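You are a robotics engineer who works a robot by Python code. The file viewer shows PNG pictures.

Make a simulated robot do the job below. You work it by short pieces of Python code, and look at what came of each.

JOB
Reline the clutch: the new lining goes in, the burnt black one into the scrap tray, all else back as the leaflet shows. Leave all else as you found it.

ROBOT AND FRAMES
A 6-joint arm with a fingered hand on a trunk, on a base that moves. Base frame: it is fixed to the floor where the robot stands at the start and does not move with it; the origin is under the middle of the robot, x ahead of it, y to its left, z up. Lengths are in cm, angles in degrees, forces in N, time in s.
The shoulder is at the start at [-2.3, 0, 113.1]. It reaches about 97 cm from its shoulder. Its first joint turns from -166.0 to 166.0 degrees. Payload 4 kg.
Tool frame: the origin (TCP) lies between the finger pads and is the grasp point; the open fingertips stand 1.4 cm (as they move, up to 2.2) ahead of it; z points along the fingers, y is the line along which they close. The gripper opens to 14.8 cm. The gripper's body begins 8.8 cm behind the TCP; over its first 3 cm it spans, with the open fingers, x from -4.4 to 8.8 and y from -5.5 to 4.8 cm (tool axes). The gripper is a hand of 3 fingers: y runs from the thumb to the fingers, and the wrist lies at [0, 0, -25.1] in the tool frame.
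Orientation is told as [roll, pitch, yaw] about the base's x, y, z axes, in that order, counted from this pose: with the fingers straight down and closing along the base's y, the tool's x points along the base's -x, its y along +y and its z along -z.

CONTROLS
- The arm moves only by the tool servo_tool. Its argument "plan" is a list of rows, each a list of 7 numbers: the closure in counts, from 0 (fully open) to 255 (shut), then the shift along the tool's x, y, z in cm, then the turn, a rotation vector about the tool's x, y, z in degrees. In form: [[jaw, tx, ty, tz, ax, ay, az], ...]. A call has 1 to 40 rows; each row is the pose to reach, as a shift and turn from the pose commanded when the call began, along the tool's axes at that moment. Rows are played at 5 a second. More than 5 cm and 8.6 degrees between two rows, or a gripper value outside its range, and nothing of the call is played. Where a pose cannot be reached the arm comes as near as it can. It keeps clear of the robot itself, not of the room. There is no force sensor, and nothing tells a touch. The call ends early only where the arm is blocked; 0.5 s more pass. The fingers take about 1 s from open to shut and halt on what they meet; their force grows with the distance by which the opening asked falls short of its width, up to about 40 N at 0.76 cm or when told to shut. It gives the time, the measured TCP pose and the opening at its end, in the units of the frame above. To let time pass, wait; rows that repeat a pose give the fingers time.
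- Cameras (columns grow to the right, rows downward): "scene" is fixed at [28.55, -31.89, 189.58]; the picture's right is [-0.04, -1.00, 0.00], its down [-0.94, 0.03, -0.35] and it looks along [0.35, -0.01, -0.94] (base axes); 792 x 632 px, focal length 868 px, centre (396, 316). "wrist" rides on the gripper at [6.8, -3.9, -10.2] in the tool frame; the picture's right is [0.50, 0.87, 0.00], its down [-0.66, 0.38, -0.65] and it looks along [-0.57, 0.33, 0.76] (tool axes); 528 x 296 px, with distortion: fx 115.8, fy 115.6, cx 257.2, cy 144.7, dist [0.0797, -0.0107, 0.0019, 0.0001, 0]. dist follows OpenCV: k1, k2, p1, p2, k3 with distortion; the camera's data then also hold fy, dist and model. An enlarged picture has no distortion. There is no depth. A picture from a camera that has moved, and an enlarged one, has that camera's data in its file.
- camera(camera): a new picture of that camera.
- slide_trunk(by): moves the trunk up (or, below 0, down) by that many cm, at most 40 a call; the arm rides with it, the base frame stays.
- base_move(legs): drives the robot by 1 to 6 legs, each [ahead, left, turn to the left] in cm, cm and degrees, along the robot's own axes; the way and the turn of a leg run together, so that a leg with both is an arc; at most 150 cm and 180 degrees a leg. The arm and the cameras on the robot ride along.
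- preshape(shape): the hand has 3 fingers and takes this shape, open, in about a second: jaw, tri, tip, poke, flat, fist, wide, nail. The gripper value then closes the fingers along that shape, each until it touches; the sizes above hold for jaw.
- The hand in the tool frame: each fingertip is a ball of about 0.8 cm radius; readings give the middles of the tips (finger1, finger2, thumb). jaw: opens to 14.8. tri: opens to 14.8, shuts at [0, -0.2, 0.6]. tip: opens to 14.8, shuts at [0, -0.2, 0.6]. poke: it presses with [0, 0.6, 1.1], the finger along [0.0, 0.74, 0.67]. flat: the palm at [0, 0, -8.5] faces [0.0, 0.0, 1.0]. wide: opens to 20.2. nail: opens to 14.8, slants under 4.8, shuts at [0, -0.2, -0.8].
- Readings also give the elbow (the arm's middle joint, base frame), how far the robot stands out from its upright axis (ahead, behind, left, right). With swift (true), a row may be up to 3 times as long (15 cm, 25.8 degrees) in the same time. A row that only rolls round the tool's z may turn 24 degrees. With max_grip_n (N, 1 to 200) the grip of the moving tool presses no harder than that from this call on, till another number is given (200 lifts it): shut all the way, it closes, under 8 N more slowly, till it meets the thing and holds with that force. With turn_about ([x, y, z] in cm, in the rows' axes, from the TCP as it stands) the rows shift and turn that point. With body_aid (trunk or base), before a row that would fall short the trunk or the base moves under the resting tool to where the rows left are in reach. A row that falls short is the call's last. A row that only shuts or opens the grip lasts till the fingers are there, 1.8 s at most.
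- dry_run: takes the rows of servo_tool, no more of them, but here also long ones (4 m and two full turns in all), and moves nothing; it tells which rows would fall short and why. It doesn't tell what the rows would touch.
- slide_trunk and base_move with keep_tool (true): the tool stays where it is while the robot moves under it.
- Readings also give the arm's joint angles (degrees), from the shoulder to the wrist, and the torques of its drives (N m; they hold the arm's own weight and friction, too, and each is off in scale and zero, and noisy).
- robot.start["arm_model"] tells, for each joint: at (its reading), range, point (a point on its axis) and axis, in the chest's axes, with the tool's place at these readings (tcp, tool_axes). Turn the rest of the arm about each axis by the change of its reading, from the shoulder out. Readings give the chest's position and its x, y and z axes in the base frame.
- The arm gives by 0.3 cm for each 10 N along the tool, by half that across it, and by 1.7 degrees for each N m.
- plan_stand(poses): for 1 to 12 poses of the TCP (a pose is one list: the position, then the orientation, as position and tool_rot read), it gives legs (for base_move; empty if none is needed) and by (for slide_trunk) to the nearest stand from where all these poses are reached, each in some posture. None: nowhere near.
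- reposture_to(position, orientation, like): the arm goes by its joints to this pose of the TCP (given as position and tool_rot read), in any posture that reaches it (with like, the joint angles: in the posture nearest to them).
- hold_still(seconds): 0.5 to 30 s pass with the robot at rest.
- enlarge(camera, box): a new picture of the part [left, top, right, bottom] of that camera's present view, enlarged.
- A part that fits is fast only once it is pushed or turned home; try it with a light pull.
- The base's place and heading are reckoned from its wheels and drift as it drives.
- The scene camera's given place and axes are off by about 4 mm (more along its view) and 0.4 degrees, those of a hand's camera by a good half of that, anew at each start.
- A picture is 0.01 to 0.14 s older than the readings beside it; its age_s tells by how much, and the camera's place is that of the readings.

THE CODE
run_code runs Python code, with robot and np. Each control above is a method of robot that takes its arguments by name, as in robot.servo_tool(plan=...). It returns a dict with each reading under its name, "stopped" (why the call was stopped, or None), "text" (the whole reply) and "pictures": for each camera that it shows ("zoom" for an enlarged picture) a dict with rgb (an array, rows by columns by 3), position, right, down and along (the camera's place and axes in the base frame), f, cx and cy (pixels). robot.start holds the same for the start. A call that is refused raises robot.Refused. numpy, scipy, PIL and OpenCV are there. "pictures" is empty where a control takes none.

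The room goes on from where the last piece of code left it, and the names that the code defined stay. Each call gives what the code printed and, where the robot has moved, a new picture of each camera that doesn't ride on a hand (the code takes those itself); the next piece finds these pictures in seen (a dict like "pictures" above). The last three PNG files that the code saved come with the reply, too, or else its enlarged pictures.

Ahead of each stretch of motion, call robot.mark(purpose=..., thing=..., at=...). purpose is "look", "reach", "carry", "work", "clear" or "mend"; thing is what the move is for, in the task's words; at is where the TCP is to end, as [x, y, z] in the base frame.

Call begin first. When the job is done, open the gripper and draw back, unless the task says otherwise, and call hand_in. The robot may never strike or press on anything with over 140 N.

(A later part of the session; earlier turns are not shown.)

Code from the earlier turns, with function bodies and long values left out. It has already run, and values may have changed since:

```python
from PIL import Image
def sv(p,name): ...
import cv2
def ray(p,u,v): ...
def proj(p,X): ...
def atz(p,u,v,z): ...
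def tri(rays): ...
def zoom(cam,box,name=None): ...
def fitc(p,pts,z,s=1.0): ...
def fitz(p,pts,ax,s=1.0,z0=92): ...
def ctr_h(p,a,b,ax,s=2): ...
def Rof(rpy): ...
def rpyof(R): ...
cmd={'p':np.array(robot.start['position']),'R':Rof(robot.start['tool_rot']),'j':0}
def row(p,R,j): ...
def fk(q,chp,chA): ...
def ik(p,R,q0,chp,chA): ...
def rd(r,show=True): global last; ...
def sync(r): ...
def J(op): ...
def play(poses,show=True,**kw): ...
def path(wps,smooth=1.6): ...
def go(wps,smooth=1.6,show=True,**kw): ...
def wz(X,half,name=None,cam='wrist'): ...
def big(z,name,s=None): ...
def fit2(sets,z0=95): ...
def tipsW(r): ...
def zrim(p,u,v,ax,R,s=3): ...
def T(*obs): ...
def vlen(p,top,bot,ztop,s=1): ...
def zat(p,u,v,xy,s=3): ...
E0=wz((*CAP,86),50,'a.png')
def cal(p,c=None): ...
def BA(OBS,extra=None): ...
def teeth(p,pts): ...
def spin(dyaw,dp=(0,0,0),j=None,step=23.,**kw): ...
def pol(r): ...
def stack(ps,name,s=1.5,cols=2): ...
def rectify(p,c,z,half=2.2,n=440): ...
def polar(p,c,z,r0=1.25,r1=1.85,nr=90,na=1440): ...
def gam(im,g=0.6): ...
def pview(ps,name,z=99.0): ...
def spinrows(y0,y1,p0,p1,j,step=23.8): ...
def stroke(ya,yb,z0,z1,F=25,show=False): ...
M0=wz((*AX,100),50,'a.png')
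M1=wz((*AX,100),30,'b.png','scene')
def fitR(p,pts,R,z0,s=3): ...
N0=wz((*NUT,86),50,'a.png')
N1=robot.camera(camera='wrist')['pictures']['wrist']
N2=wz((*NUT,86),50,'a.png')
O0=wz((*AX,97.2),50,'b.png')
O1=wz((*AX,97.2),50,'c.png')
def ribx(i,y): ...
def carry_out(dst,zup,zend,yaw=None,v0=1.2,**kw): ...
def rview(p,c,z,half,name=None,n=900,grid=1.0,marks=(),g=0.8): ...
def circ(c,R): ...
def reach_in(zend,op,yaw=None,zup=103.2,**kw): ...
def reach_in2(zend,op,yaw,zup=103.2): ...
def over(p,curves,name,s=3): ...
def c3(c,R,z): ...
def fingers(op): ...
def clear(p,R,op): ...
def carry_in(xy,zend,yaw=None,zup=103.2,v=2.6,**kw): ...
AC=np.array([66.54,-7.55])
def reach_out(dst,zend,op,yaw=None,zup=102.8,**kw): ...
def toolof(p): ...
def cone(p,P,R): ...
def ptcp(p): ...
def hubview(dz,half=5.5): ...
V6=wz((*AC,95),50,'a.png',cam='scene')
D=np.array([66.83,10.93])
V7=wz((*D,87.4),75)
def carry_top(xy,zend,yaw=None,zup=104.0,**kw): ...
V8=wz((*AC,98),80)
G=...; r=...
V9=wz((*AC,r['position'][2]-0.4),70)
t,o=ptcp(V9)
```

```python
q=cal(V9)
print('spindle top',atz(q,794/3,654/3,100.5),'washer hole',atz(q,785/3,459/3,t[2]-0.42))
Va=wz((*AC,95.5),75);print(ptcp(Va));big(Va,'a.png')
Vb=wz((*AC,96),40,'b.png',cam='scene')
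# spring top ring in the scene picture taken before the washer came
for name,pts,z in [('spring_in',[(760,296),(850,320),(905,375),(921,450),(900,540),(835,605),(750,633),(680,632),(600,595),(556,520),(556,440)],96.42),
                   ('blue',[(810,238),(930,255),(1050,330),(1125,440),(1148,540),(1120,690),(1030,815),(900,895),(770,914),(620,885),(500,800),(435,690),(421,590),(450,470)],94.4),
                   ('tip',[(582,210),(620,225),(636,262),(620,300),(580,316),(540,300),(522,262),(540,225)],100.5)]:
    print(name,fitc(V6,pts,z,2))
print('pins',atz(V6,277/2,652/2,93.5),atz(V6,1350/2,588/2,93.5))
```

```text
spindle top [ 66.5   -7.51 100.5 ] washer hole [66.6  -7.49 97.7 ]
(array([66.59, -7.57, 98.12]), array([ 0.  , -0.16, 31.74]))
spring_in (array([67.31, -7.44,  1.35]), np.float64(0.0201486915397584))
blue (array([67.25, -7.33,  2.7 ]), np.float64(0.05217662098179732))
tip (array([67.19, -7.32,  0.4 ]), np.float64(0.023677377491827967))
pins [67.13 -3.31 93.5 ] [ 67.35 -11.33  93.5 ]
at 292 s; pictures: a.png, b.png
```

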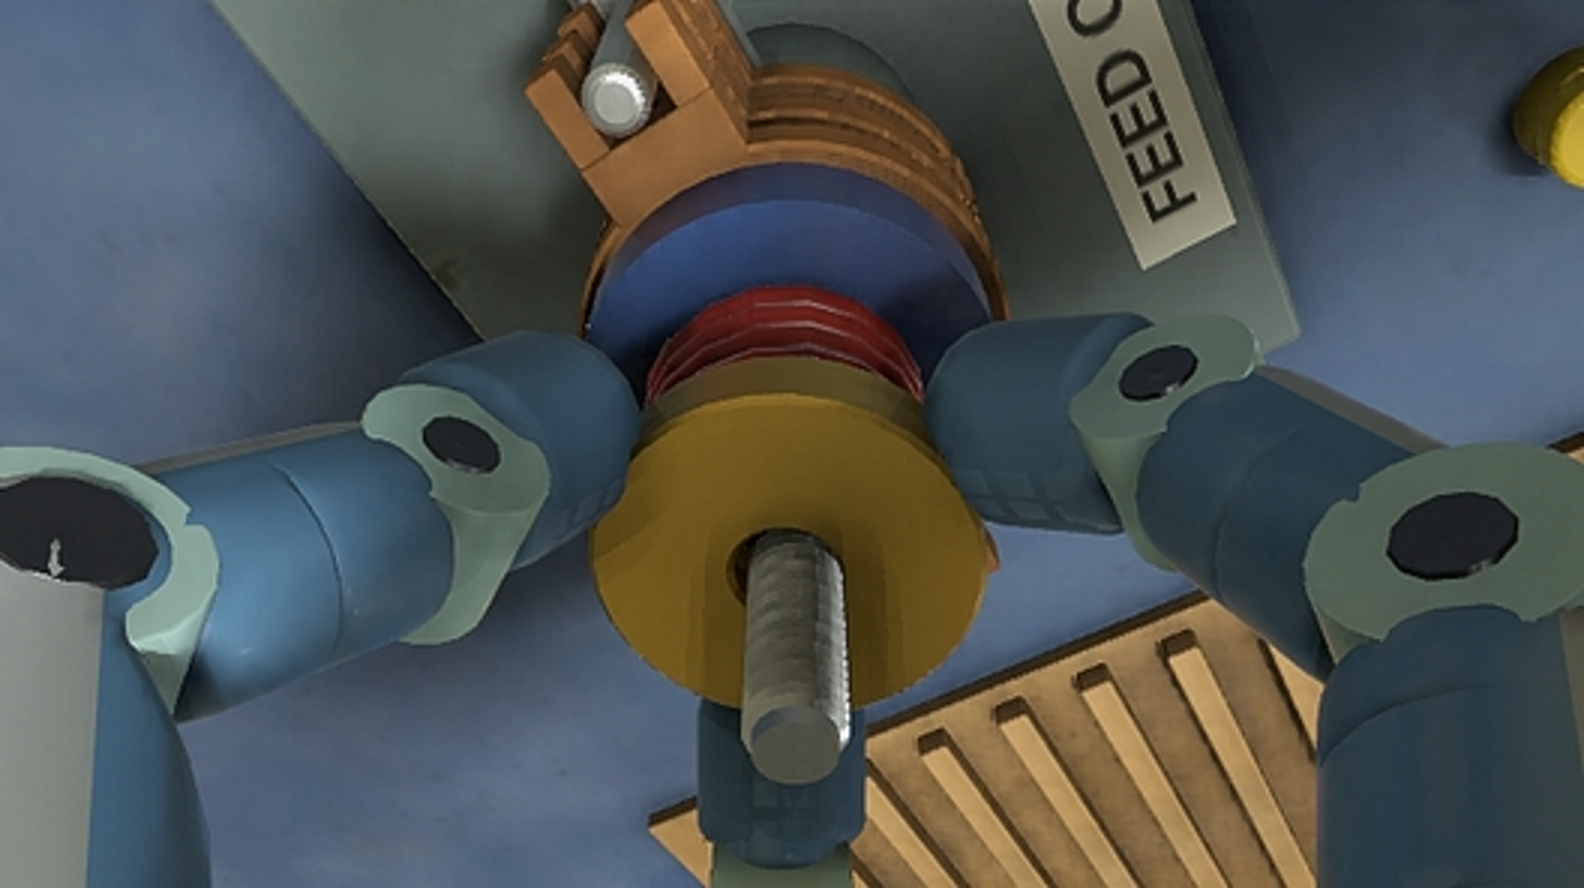

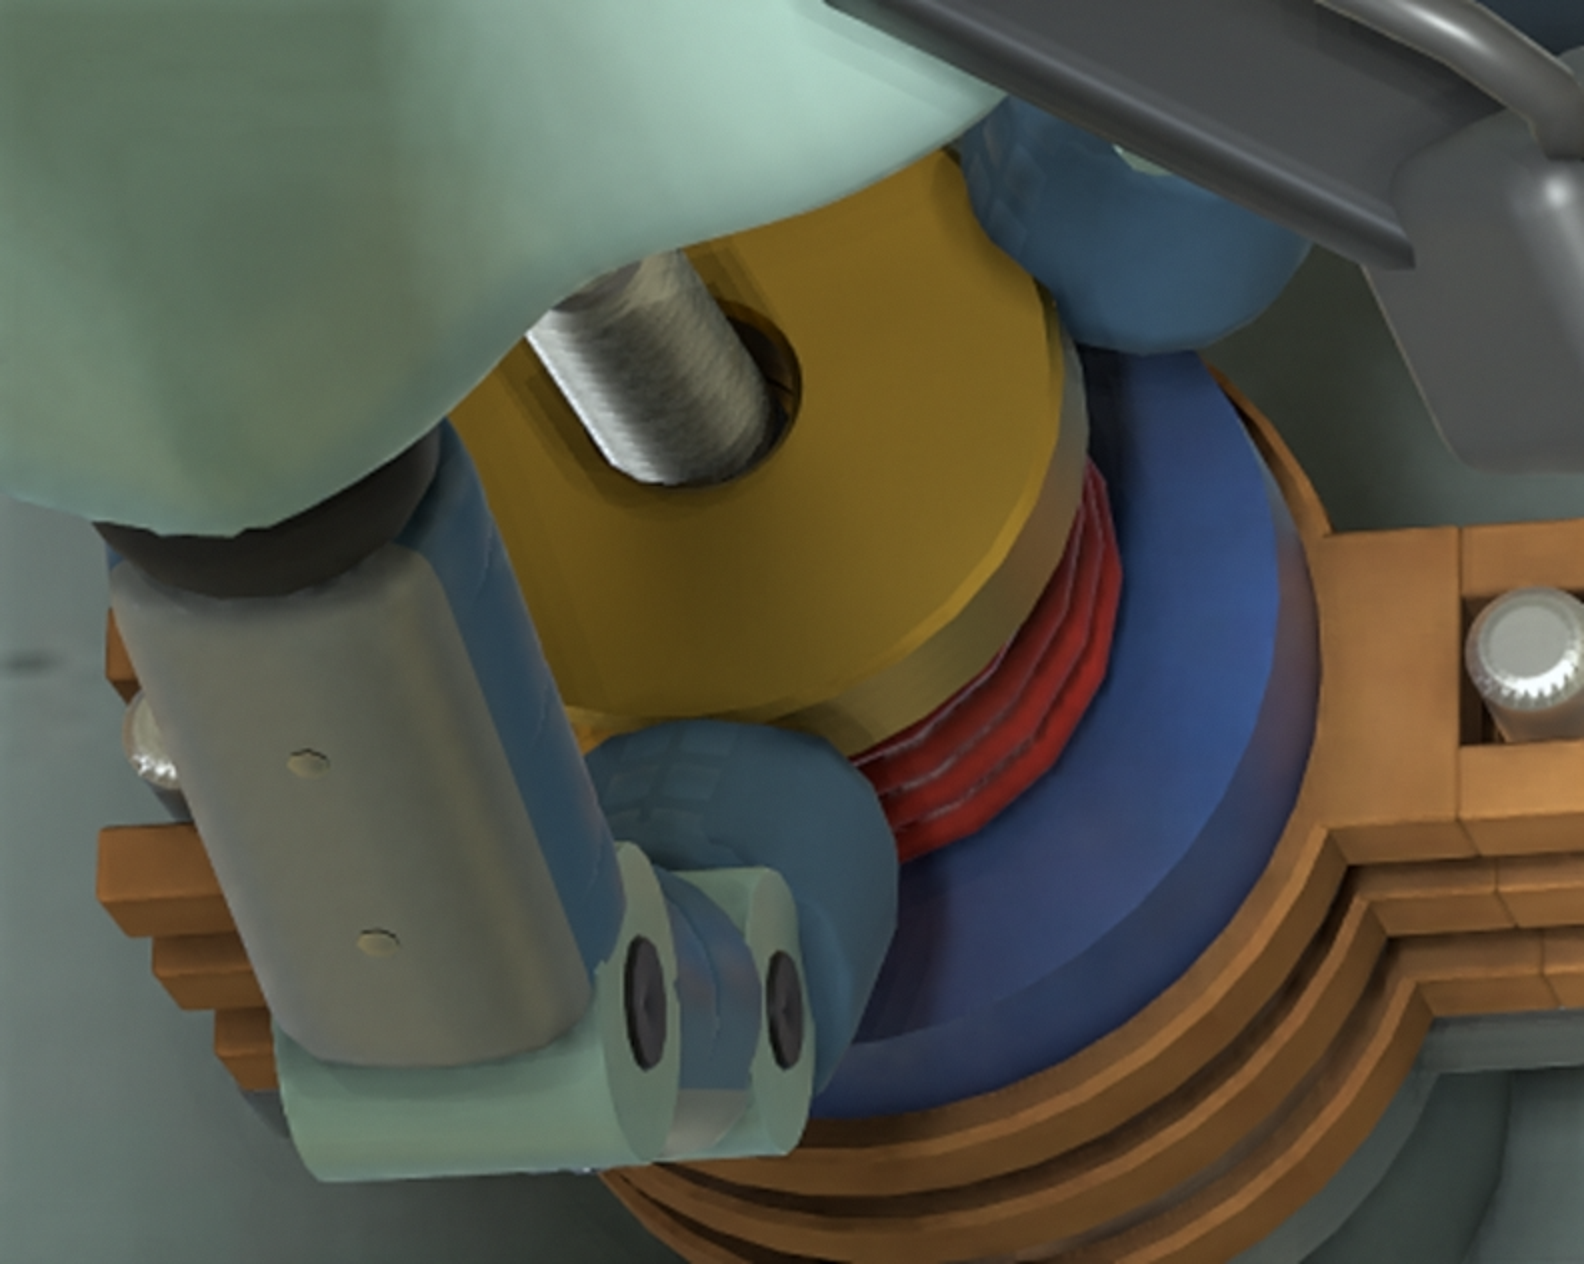

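```python
robot.mark(purpose="work", thing="brass washer", at=[66.54,-7.66,97.9])
G=np.array([66.54,-7.67])
r=play([(np.r_[66.56,-7.56,98.35],Rof([0,0,31.8]),255),(np.r_[G,98.38],Rof([0,0,31.8]),255),(np.r_[G,98.15],Rof([0,0,29]),255),(np.r_[G,97.95],Rof([0,0,26]),255)]);cmd['yaw']=26.;print(pol(r))
Vc=wz((*AC,97.4),70);t,o=ptcp(Vc);print(t,o);over(Vc,[c3(AC,2.1,97.4)],'a.png')
```

```text
t 293.3 pos [66.59, -7.55, 98.15] rot [0.0, -0.2, 26.5] open 3.63 stop None | err [0.05 0.12 0.2 ]
   tips [[2.28, 1.29, 0.45], [-2.19, 1.31, 0.54], [-0.01, -2.45, 0.61]] q [-8.8, 21.7, 0.0, 104.1, -1.3, 47.0, -106.5] tq [1.84, -12.96, 0.41, -3.35, -0.2, -0.15, -0.02]
[ 2.62 -0.5   0.45  2.55 -0.89  0.54  2.45 -0.23  0.61]
[66.69 -7.7  98.  ] [ 0.12 -0.16 26.24]
at 293 s; pictures: scene, a.png
```

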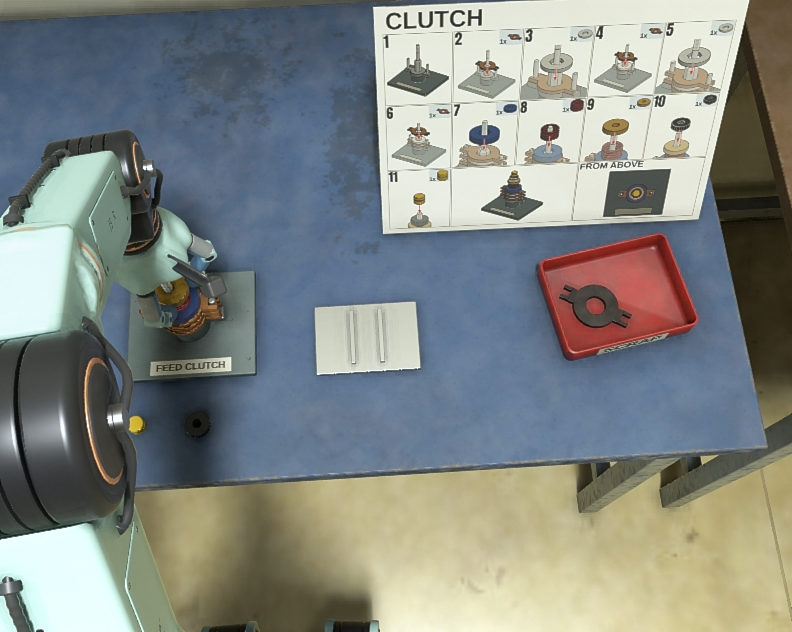

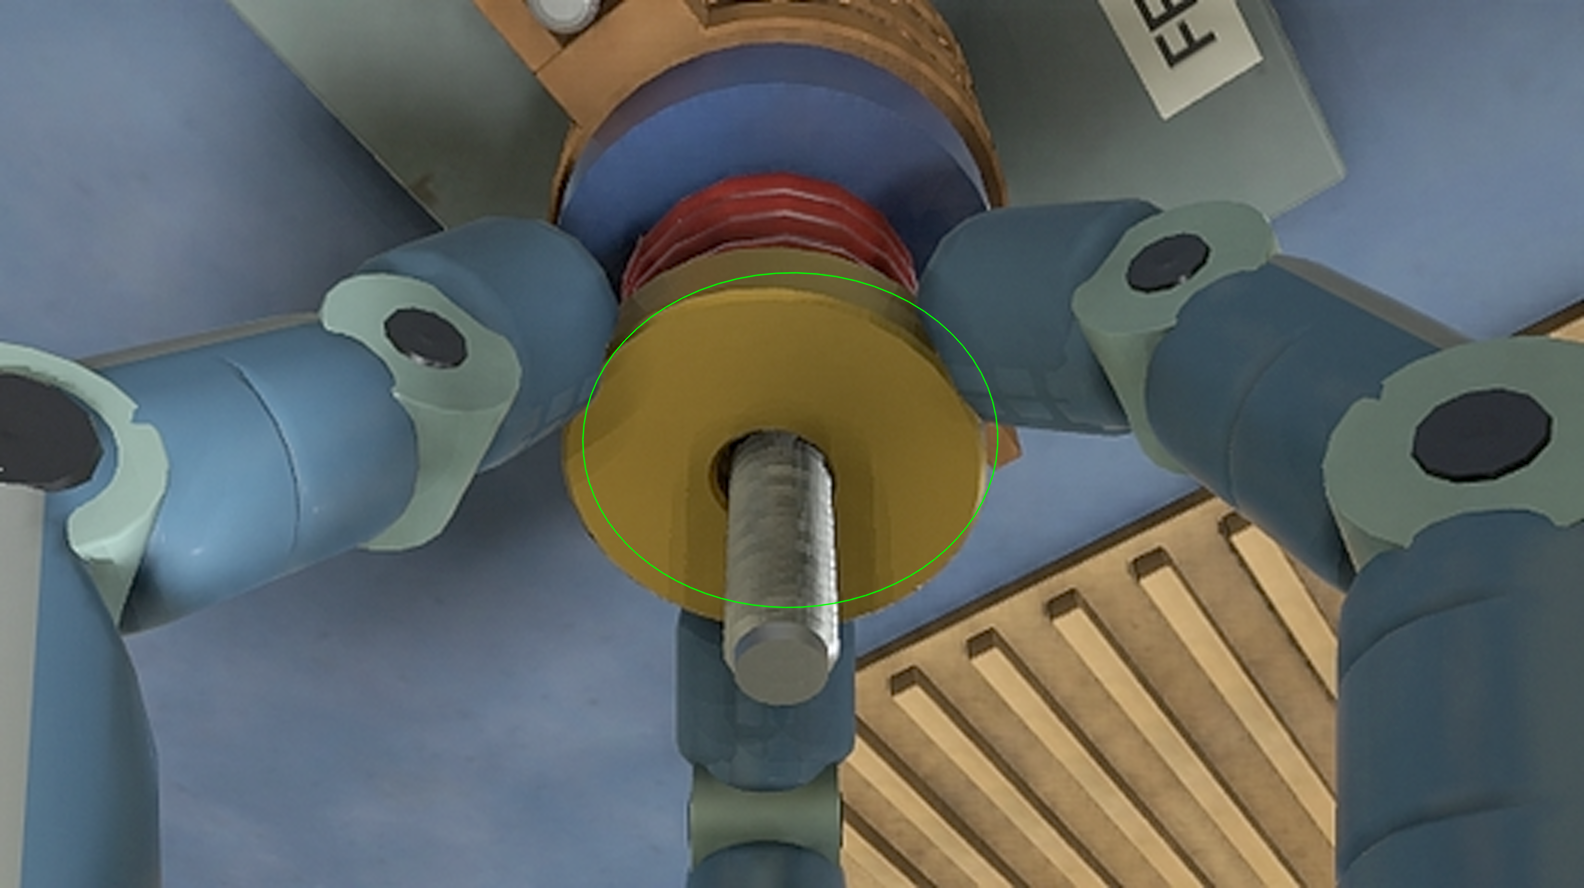

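```python
Vd=wz((*AC,96),40,'b.png',cam='scene')
Ve=wz((*AC,97.7),30,'a.png')
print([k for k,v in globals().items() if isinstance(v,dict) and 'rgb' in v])
```

```text
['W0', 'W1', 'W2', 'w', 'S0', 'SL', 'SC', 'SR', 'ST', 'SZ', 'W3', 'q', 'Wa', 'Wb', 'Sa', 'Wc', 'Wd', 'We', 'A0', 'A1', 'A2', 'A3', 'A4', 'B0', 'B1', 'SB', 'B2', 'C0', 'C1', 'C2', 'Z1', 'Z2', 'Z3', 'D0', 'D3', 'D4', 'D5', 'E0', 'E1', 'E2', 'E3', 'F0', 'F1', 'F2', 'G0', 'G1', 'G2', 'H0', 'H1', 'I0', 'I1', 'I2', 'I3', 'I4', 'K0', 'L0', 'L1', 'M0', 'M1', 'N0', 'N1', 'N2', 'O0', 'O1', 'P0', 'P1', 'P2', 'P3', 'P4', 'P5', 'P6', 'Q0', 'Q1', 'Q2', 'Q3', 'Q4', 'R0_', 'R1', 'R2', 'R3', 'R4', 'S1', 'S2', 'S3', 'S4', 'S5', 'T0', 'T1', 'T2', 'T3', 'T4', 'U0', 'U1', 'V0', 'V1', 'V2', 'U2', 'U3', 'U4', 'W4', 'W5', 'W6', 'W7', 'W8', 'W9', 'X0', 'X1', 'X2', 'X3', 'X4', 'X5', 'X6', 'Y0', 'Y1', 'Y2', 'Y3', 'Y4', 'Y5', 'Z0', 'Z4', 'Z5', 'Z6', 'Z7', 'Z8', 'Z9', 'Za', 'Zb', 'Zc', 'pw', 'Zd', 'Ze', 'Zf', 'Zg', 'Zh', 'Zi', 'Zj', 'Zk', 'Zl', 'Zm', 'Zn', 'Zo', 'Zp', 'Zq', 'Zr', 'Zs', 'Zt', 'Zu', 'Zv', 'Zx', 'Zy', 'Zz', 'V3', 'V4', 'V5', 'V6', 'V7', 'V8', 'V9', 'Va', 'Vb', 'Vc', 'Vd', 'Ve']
at 293 s; pictures: b.png, a.png
```

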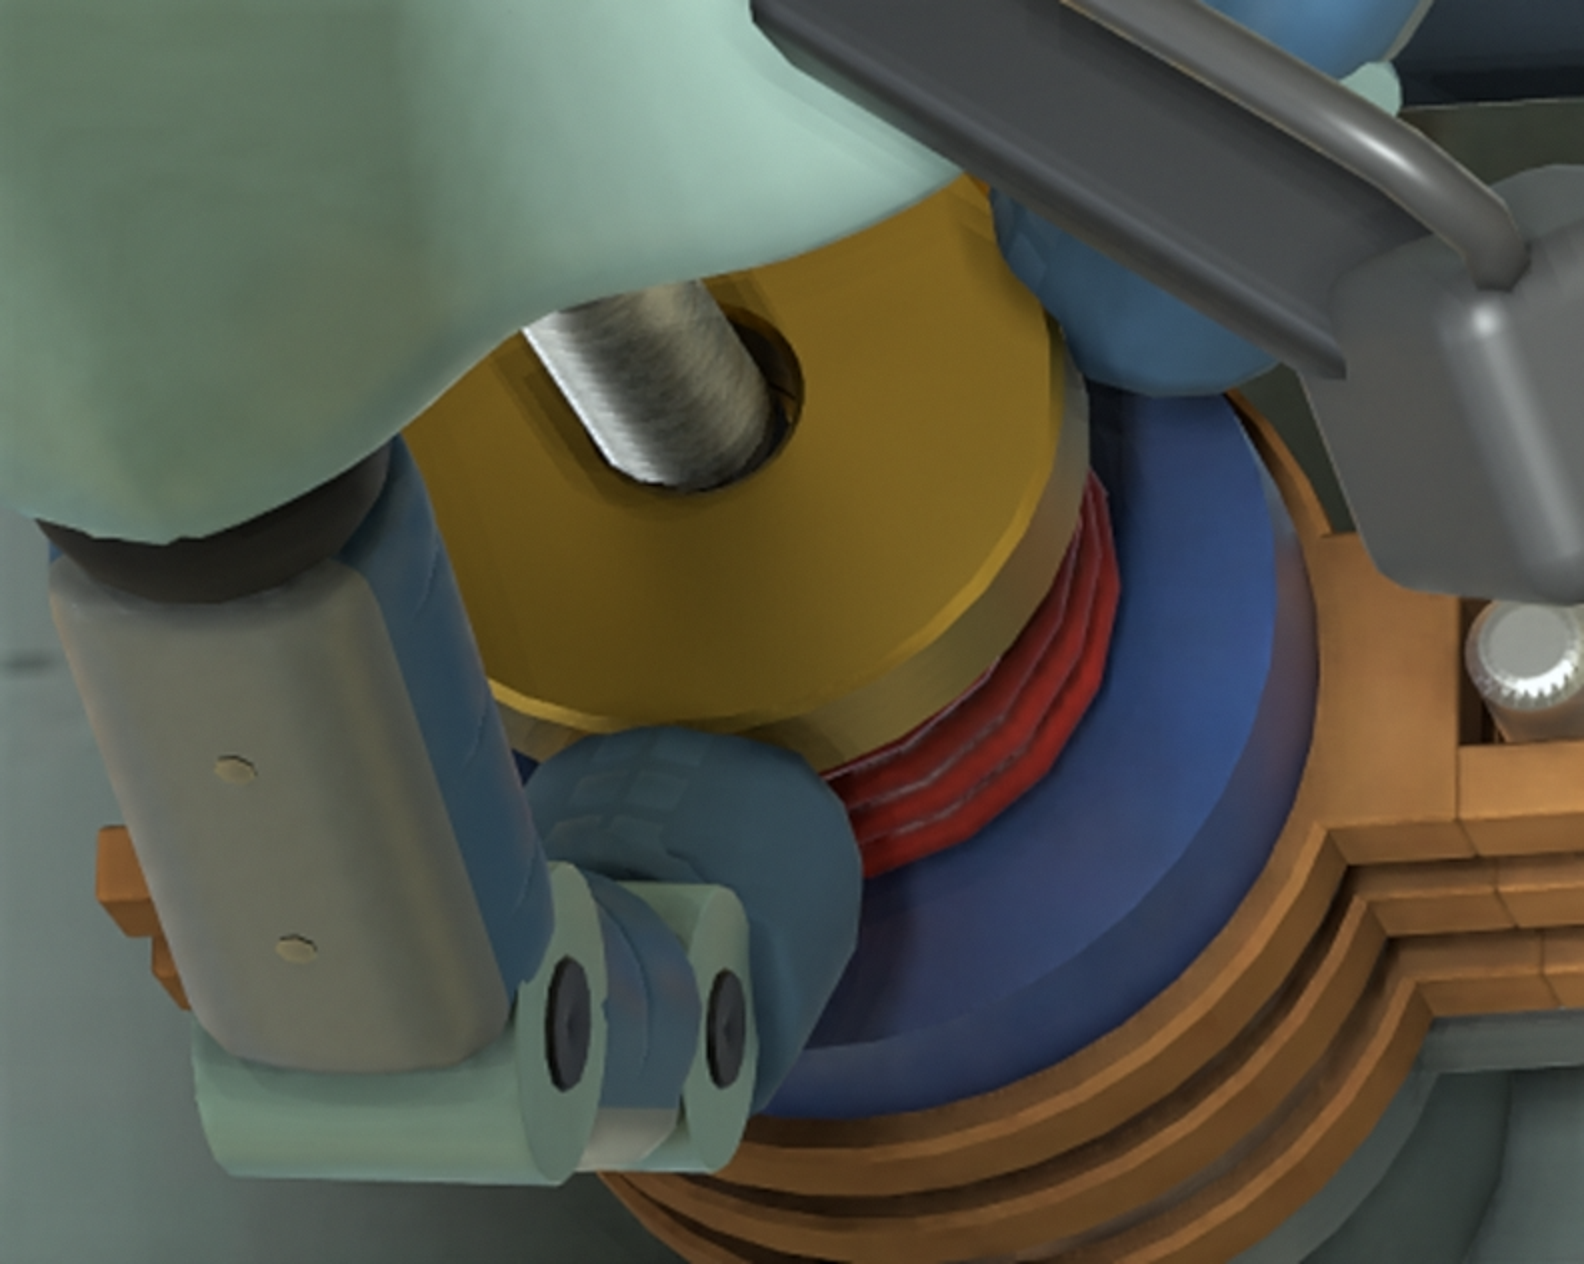

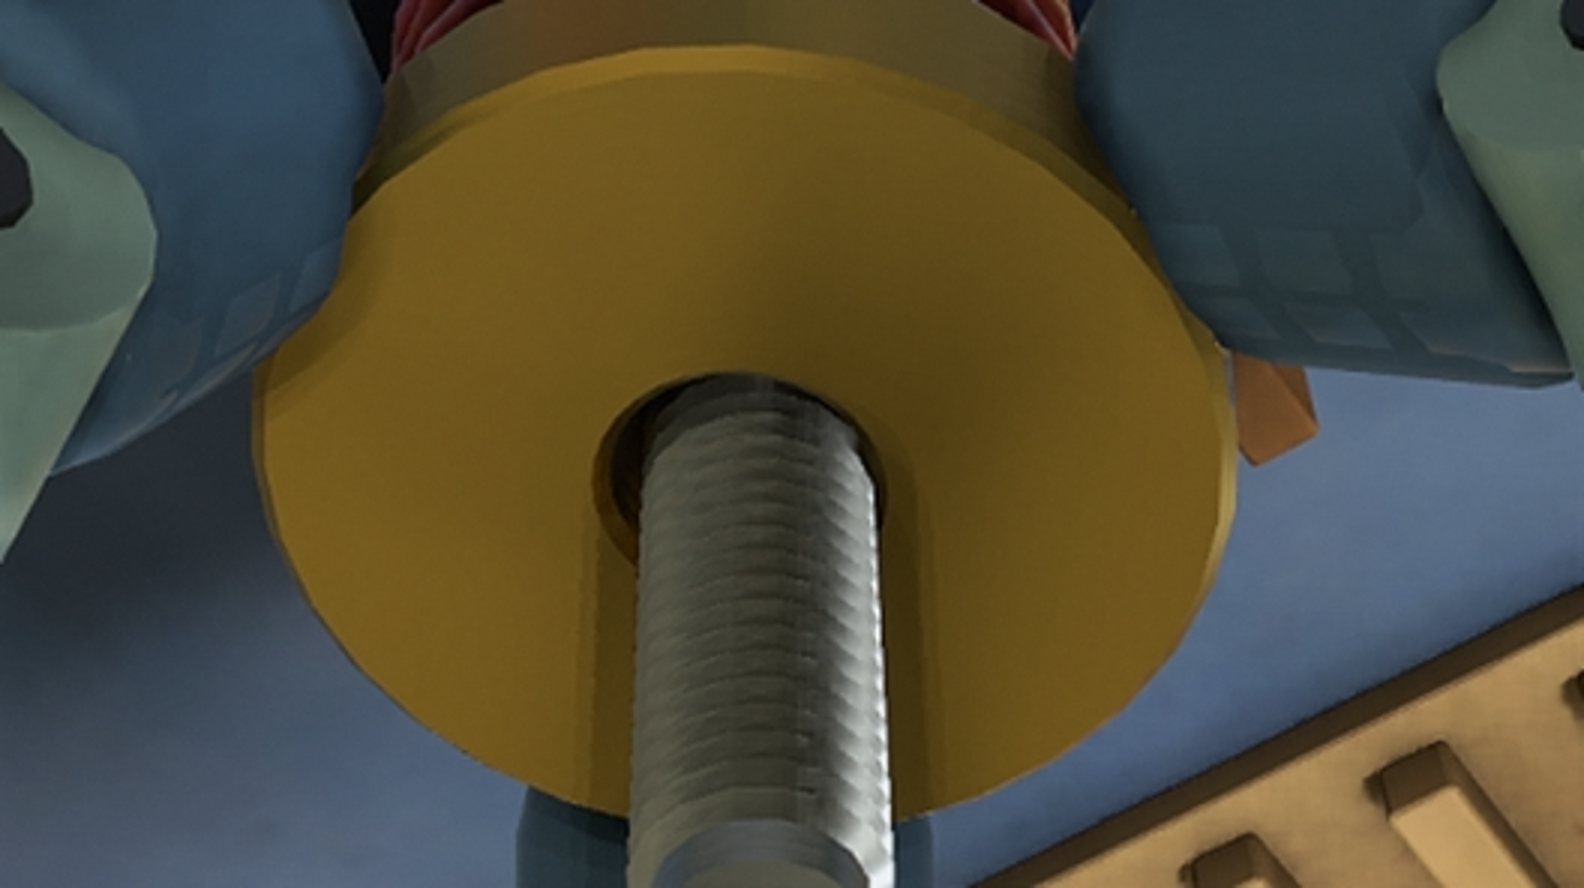

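```python
robot.mark(purpose="mend", thing="red spring", at=[66.42,-7.42,96.4])
Rr=Rof([0,0,26]);Rs=Rof([0,0,31.8])
P=[(np.r_[66.53,-7.62,98.2],Rr,J(5.1)),(np.r_[66.52,-7.62,98.1],Rr,J(5.1)),(np.r_[66.5,-7.6,97.2],Rof([0,0,29]),J(5.1)),(np.r_[66.48,-7.58,96.5],Rs,J(4.3)),(np.r_[66.48,-7.58,96.5],Rs,255)]
r=play(P,max_grip_n=8);cmd['yaw']=31.8;print(pol(r))
Vf=wz((*AC,97.0),70);t,o=ptcp(Vf);print(t,o);over(Vf,[c3(AC,2.1,97.3)],'a.png')
Vg=wz((*AC,96),40,'b.png',cam='scene')
```

```text
t 295.7 pos [66.55, -7.5, 96.34] rot [0.2, 0.0, 31.9] open 3.13 stop None | err [ 0.07  0.08 -0.16]
   tips [[1.94, 1.19, 0.48], [-2.04, 1.22, 0.5], [-0.03, -2.24, 0.55]] q [-8.9, 23.3, 0.0, 104.9, -1.5, 44.7, -111.8] tq [-0.01, -17.44, 0.15, -5.85, 0.08, 0.05, -0.06]
[ 2.28  1.53  0.48  2.38 -0.88  0.5   2.24 -0.77  0.55]
[66.46 -7.56 96.3 ] [ 0.16 -0.06 31.99]
at 296 s; pictures: scene, a.png, b.png
```

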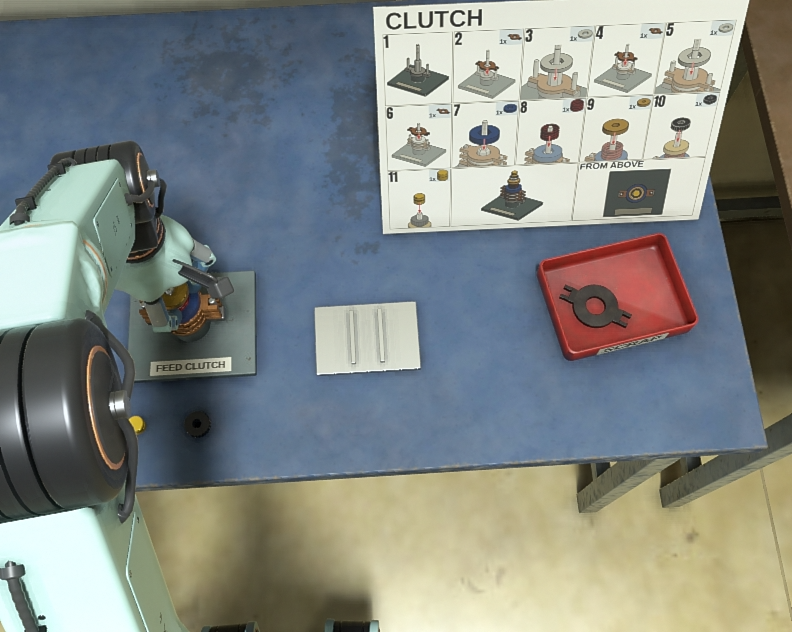

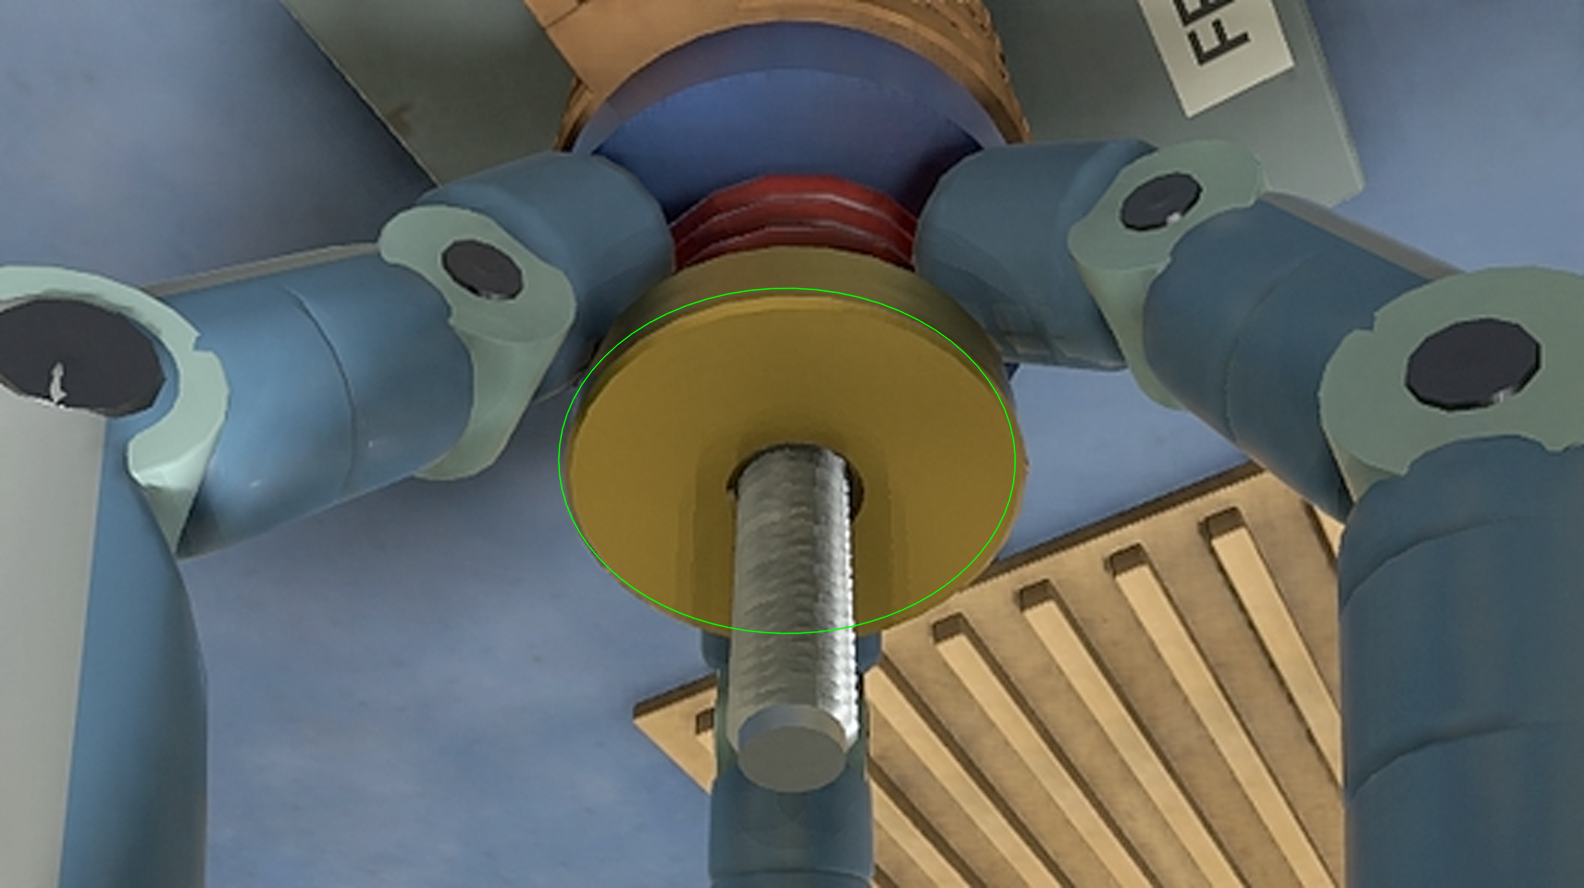

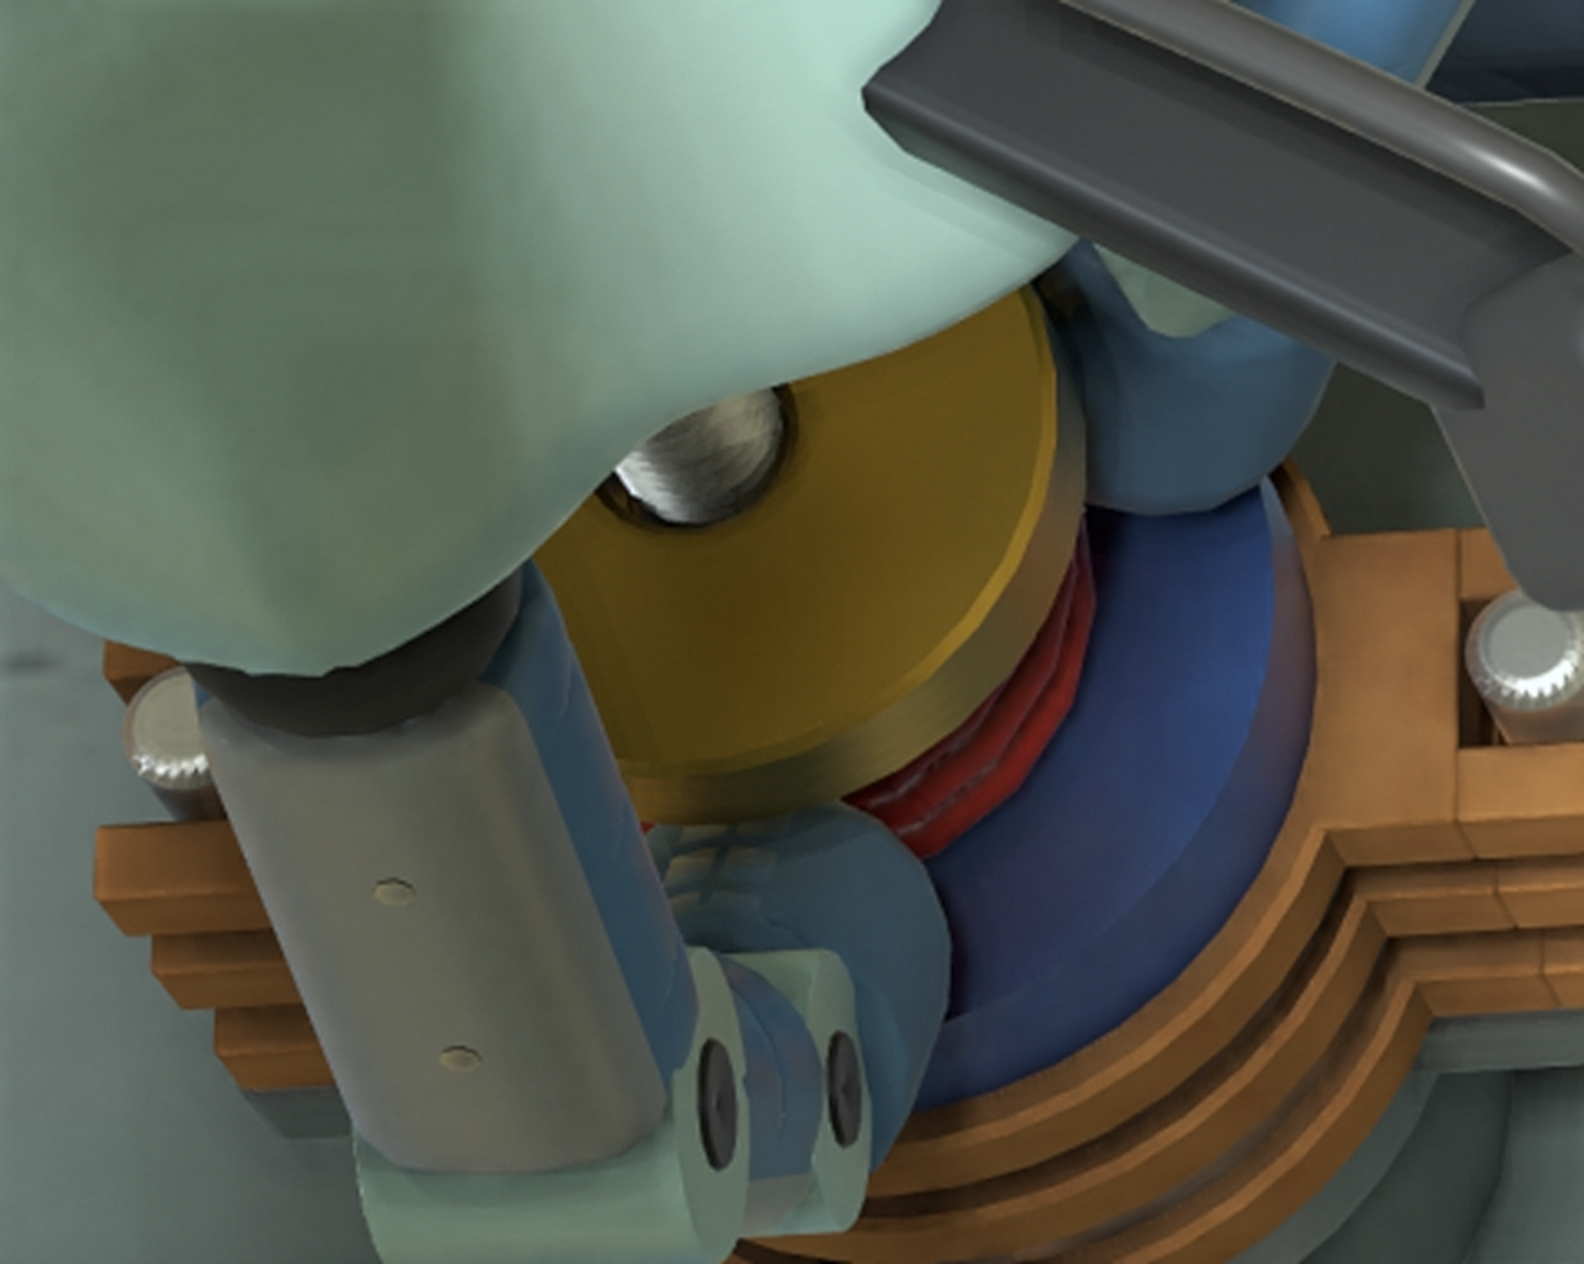

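```python
def prot(p,tip,hole):
    q=cal(p);a=atz(q,tip[0]/3,tip[1]/3,100.5);return a,zat(q,*hole,a[:2])
print('now',prot(Vf,(793,758),(796,490)))
print('high',prot(V9,(794,654),(785,459)))
print('orig',prot(O1,(767,770),(780,457)))
Vh=wz((*AC,98),45,'a.png')
ims=[rview(p,c,z,3,None,n=600,grid=0.5) for p,c,z in[(N2,(53.63,-8.62),86.4),(E0,(53.65,-1.15),86.2)]]
Image.fromarray(np.hstack(ims)).save('b.png')
big(N2,'c.png')
```

```text
now (array([ 66.45,  -7.59, 100.5 ]), np.float64(97.52692528661044))
high (array([ 66.5 ,  -7.51, 100.5 ]), np.float64(97.7901303875705))
orig (array([ 66.4 ,  -7.73, 100.5 ]), np.float64(97.51720014607208))
at 296 s; pictures: a.png, b.png, c.png
```

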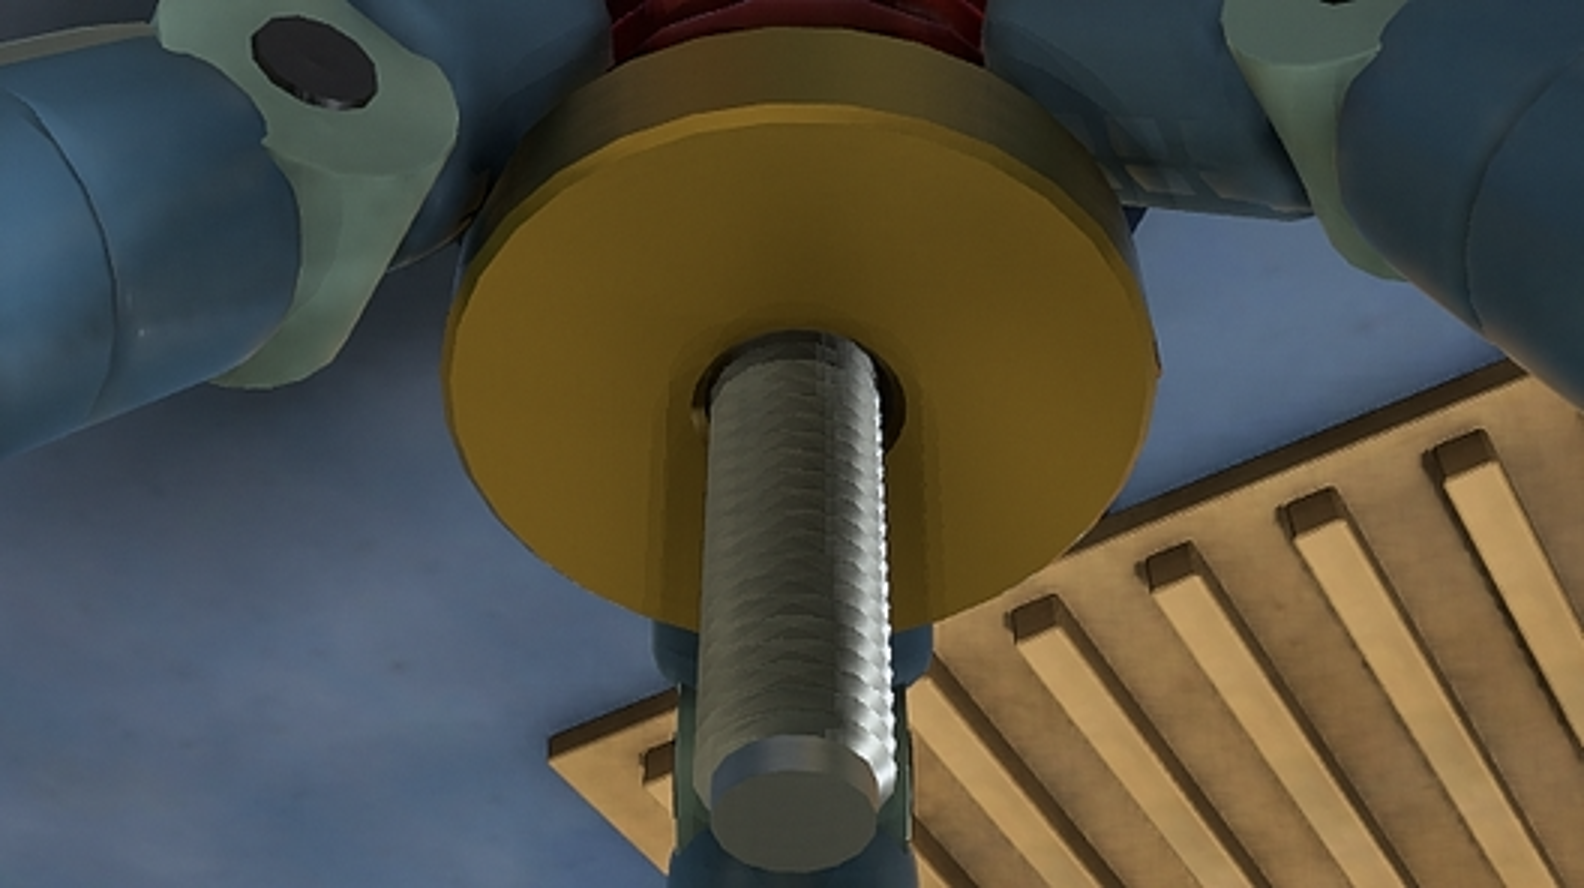

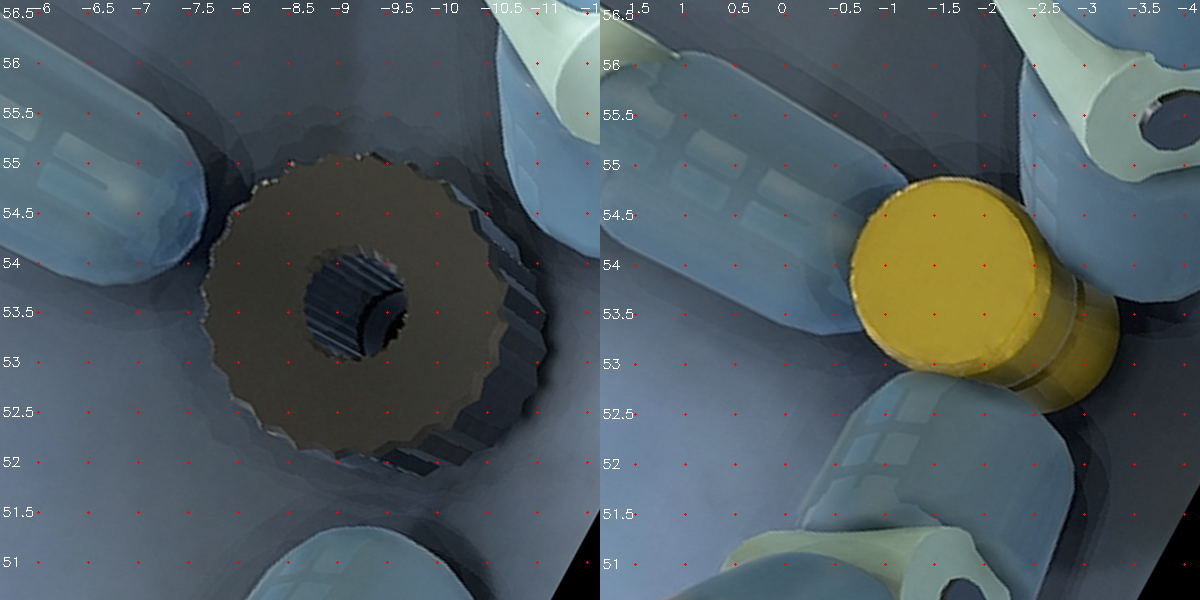

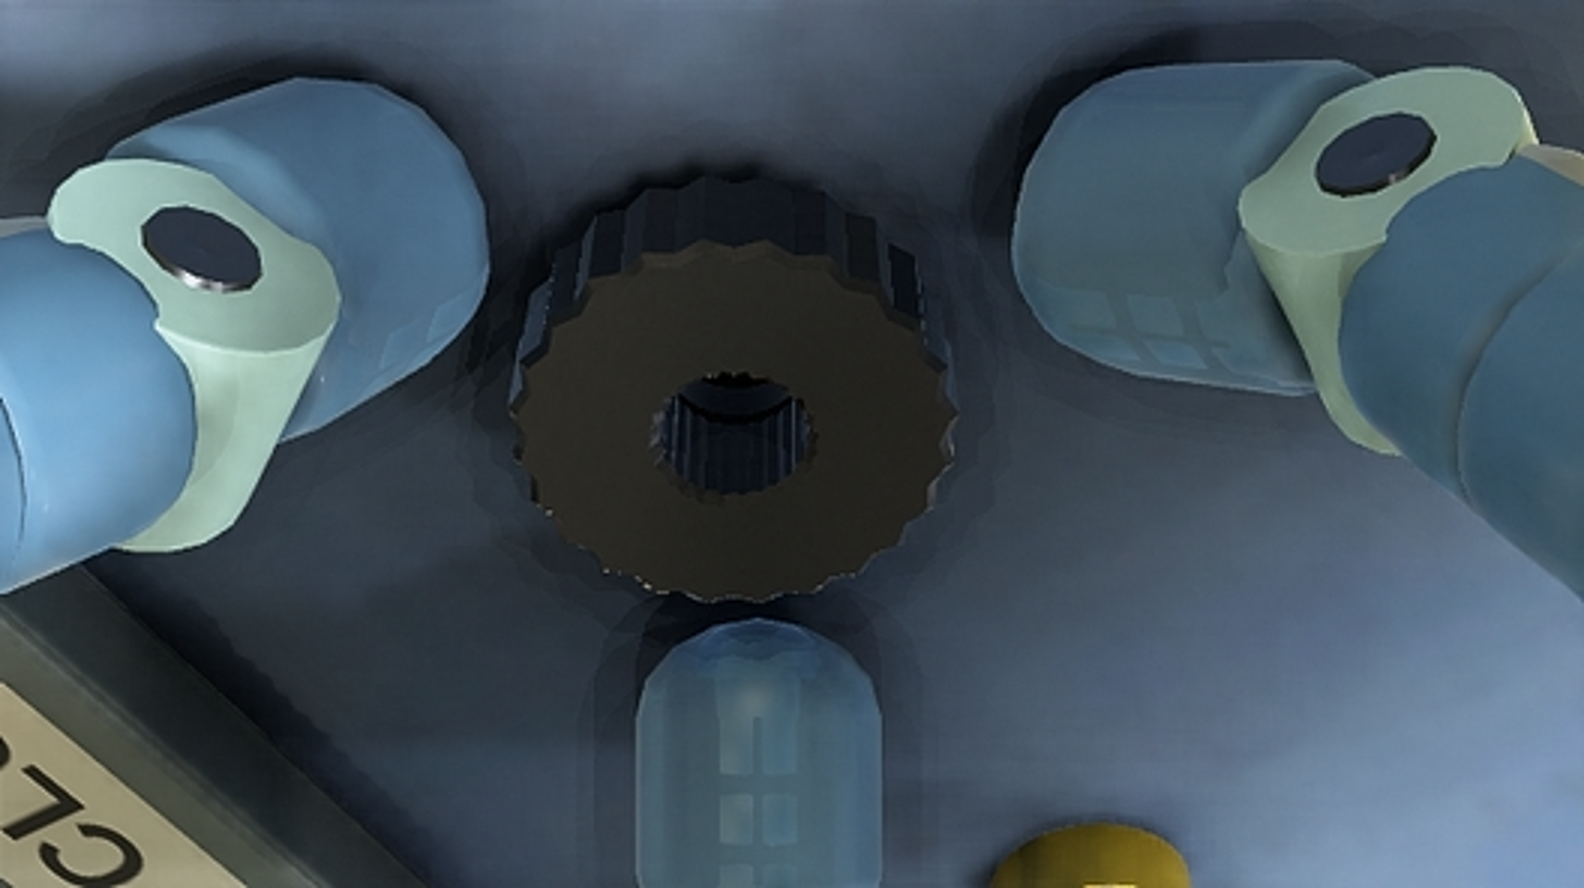

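```python
names=[k for k,v in globals().items() if isinstance(v,dict) and 'rgb' in v and v['rgb'].shape[1]==792 and k not in('w','q','pw')]
print(names)
ims=[]
for k in names:
    im=cv2.resize(globals()[k]['rgb'],(264,210));cv2.putText(im,k,(5,20),0,0.7,(255,255,0),2);ims.append(im)
while len(ims)%6: ims.append(np.zeros_like(ims[0]))
Image.fromarray(np.vstack([np.hstack(ims[i:i+6]) for i in range(0,len(ims),6)])).save('a.png')
stack([O0,O1,N0,N1,M0,M1],'b.png')
```

```text
['S0', 'SL', 'SC', 'SR', 'ST', 'SZ', 'Sa', 'SB', 'Z1', 'E2', 'G2', 'M1', 'P4', 'P6', 'Q3', 'R3', 'S4', 'U3', 'W9', 'X4', 'X6', 'Y2', 'V6', 'Vb', 'Vd', 'Vg']
Traceback (most recent call last):
  File "code117", line 8, in <module>
    stack([O0,O1,N0,N1,M0,M1],'b.png')
    ~~~~~^^^^^^^^^^^^^^^^^^^^^^^^^^^^^
  File "code27", line 25, in stack
    Image.fromarray(np.vstack([np.hstack(ims[i:i+cols]) for i in range(0,len(ims),cols)])).save(name)
                               ~~~~~~~~~^^^^^^^^^^^^^^^
ValueError: all the input array dimensions except for the concatenation axis must match exactly, but along dimension 0, the array at index 0 has size 444 and the array at index 1 has size 948
at 296 s; pictures: a.png
```

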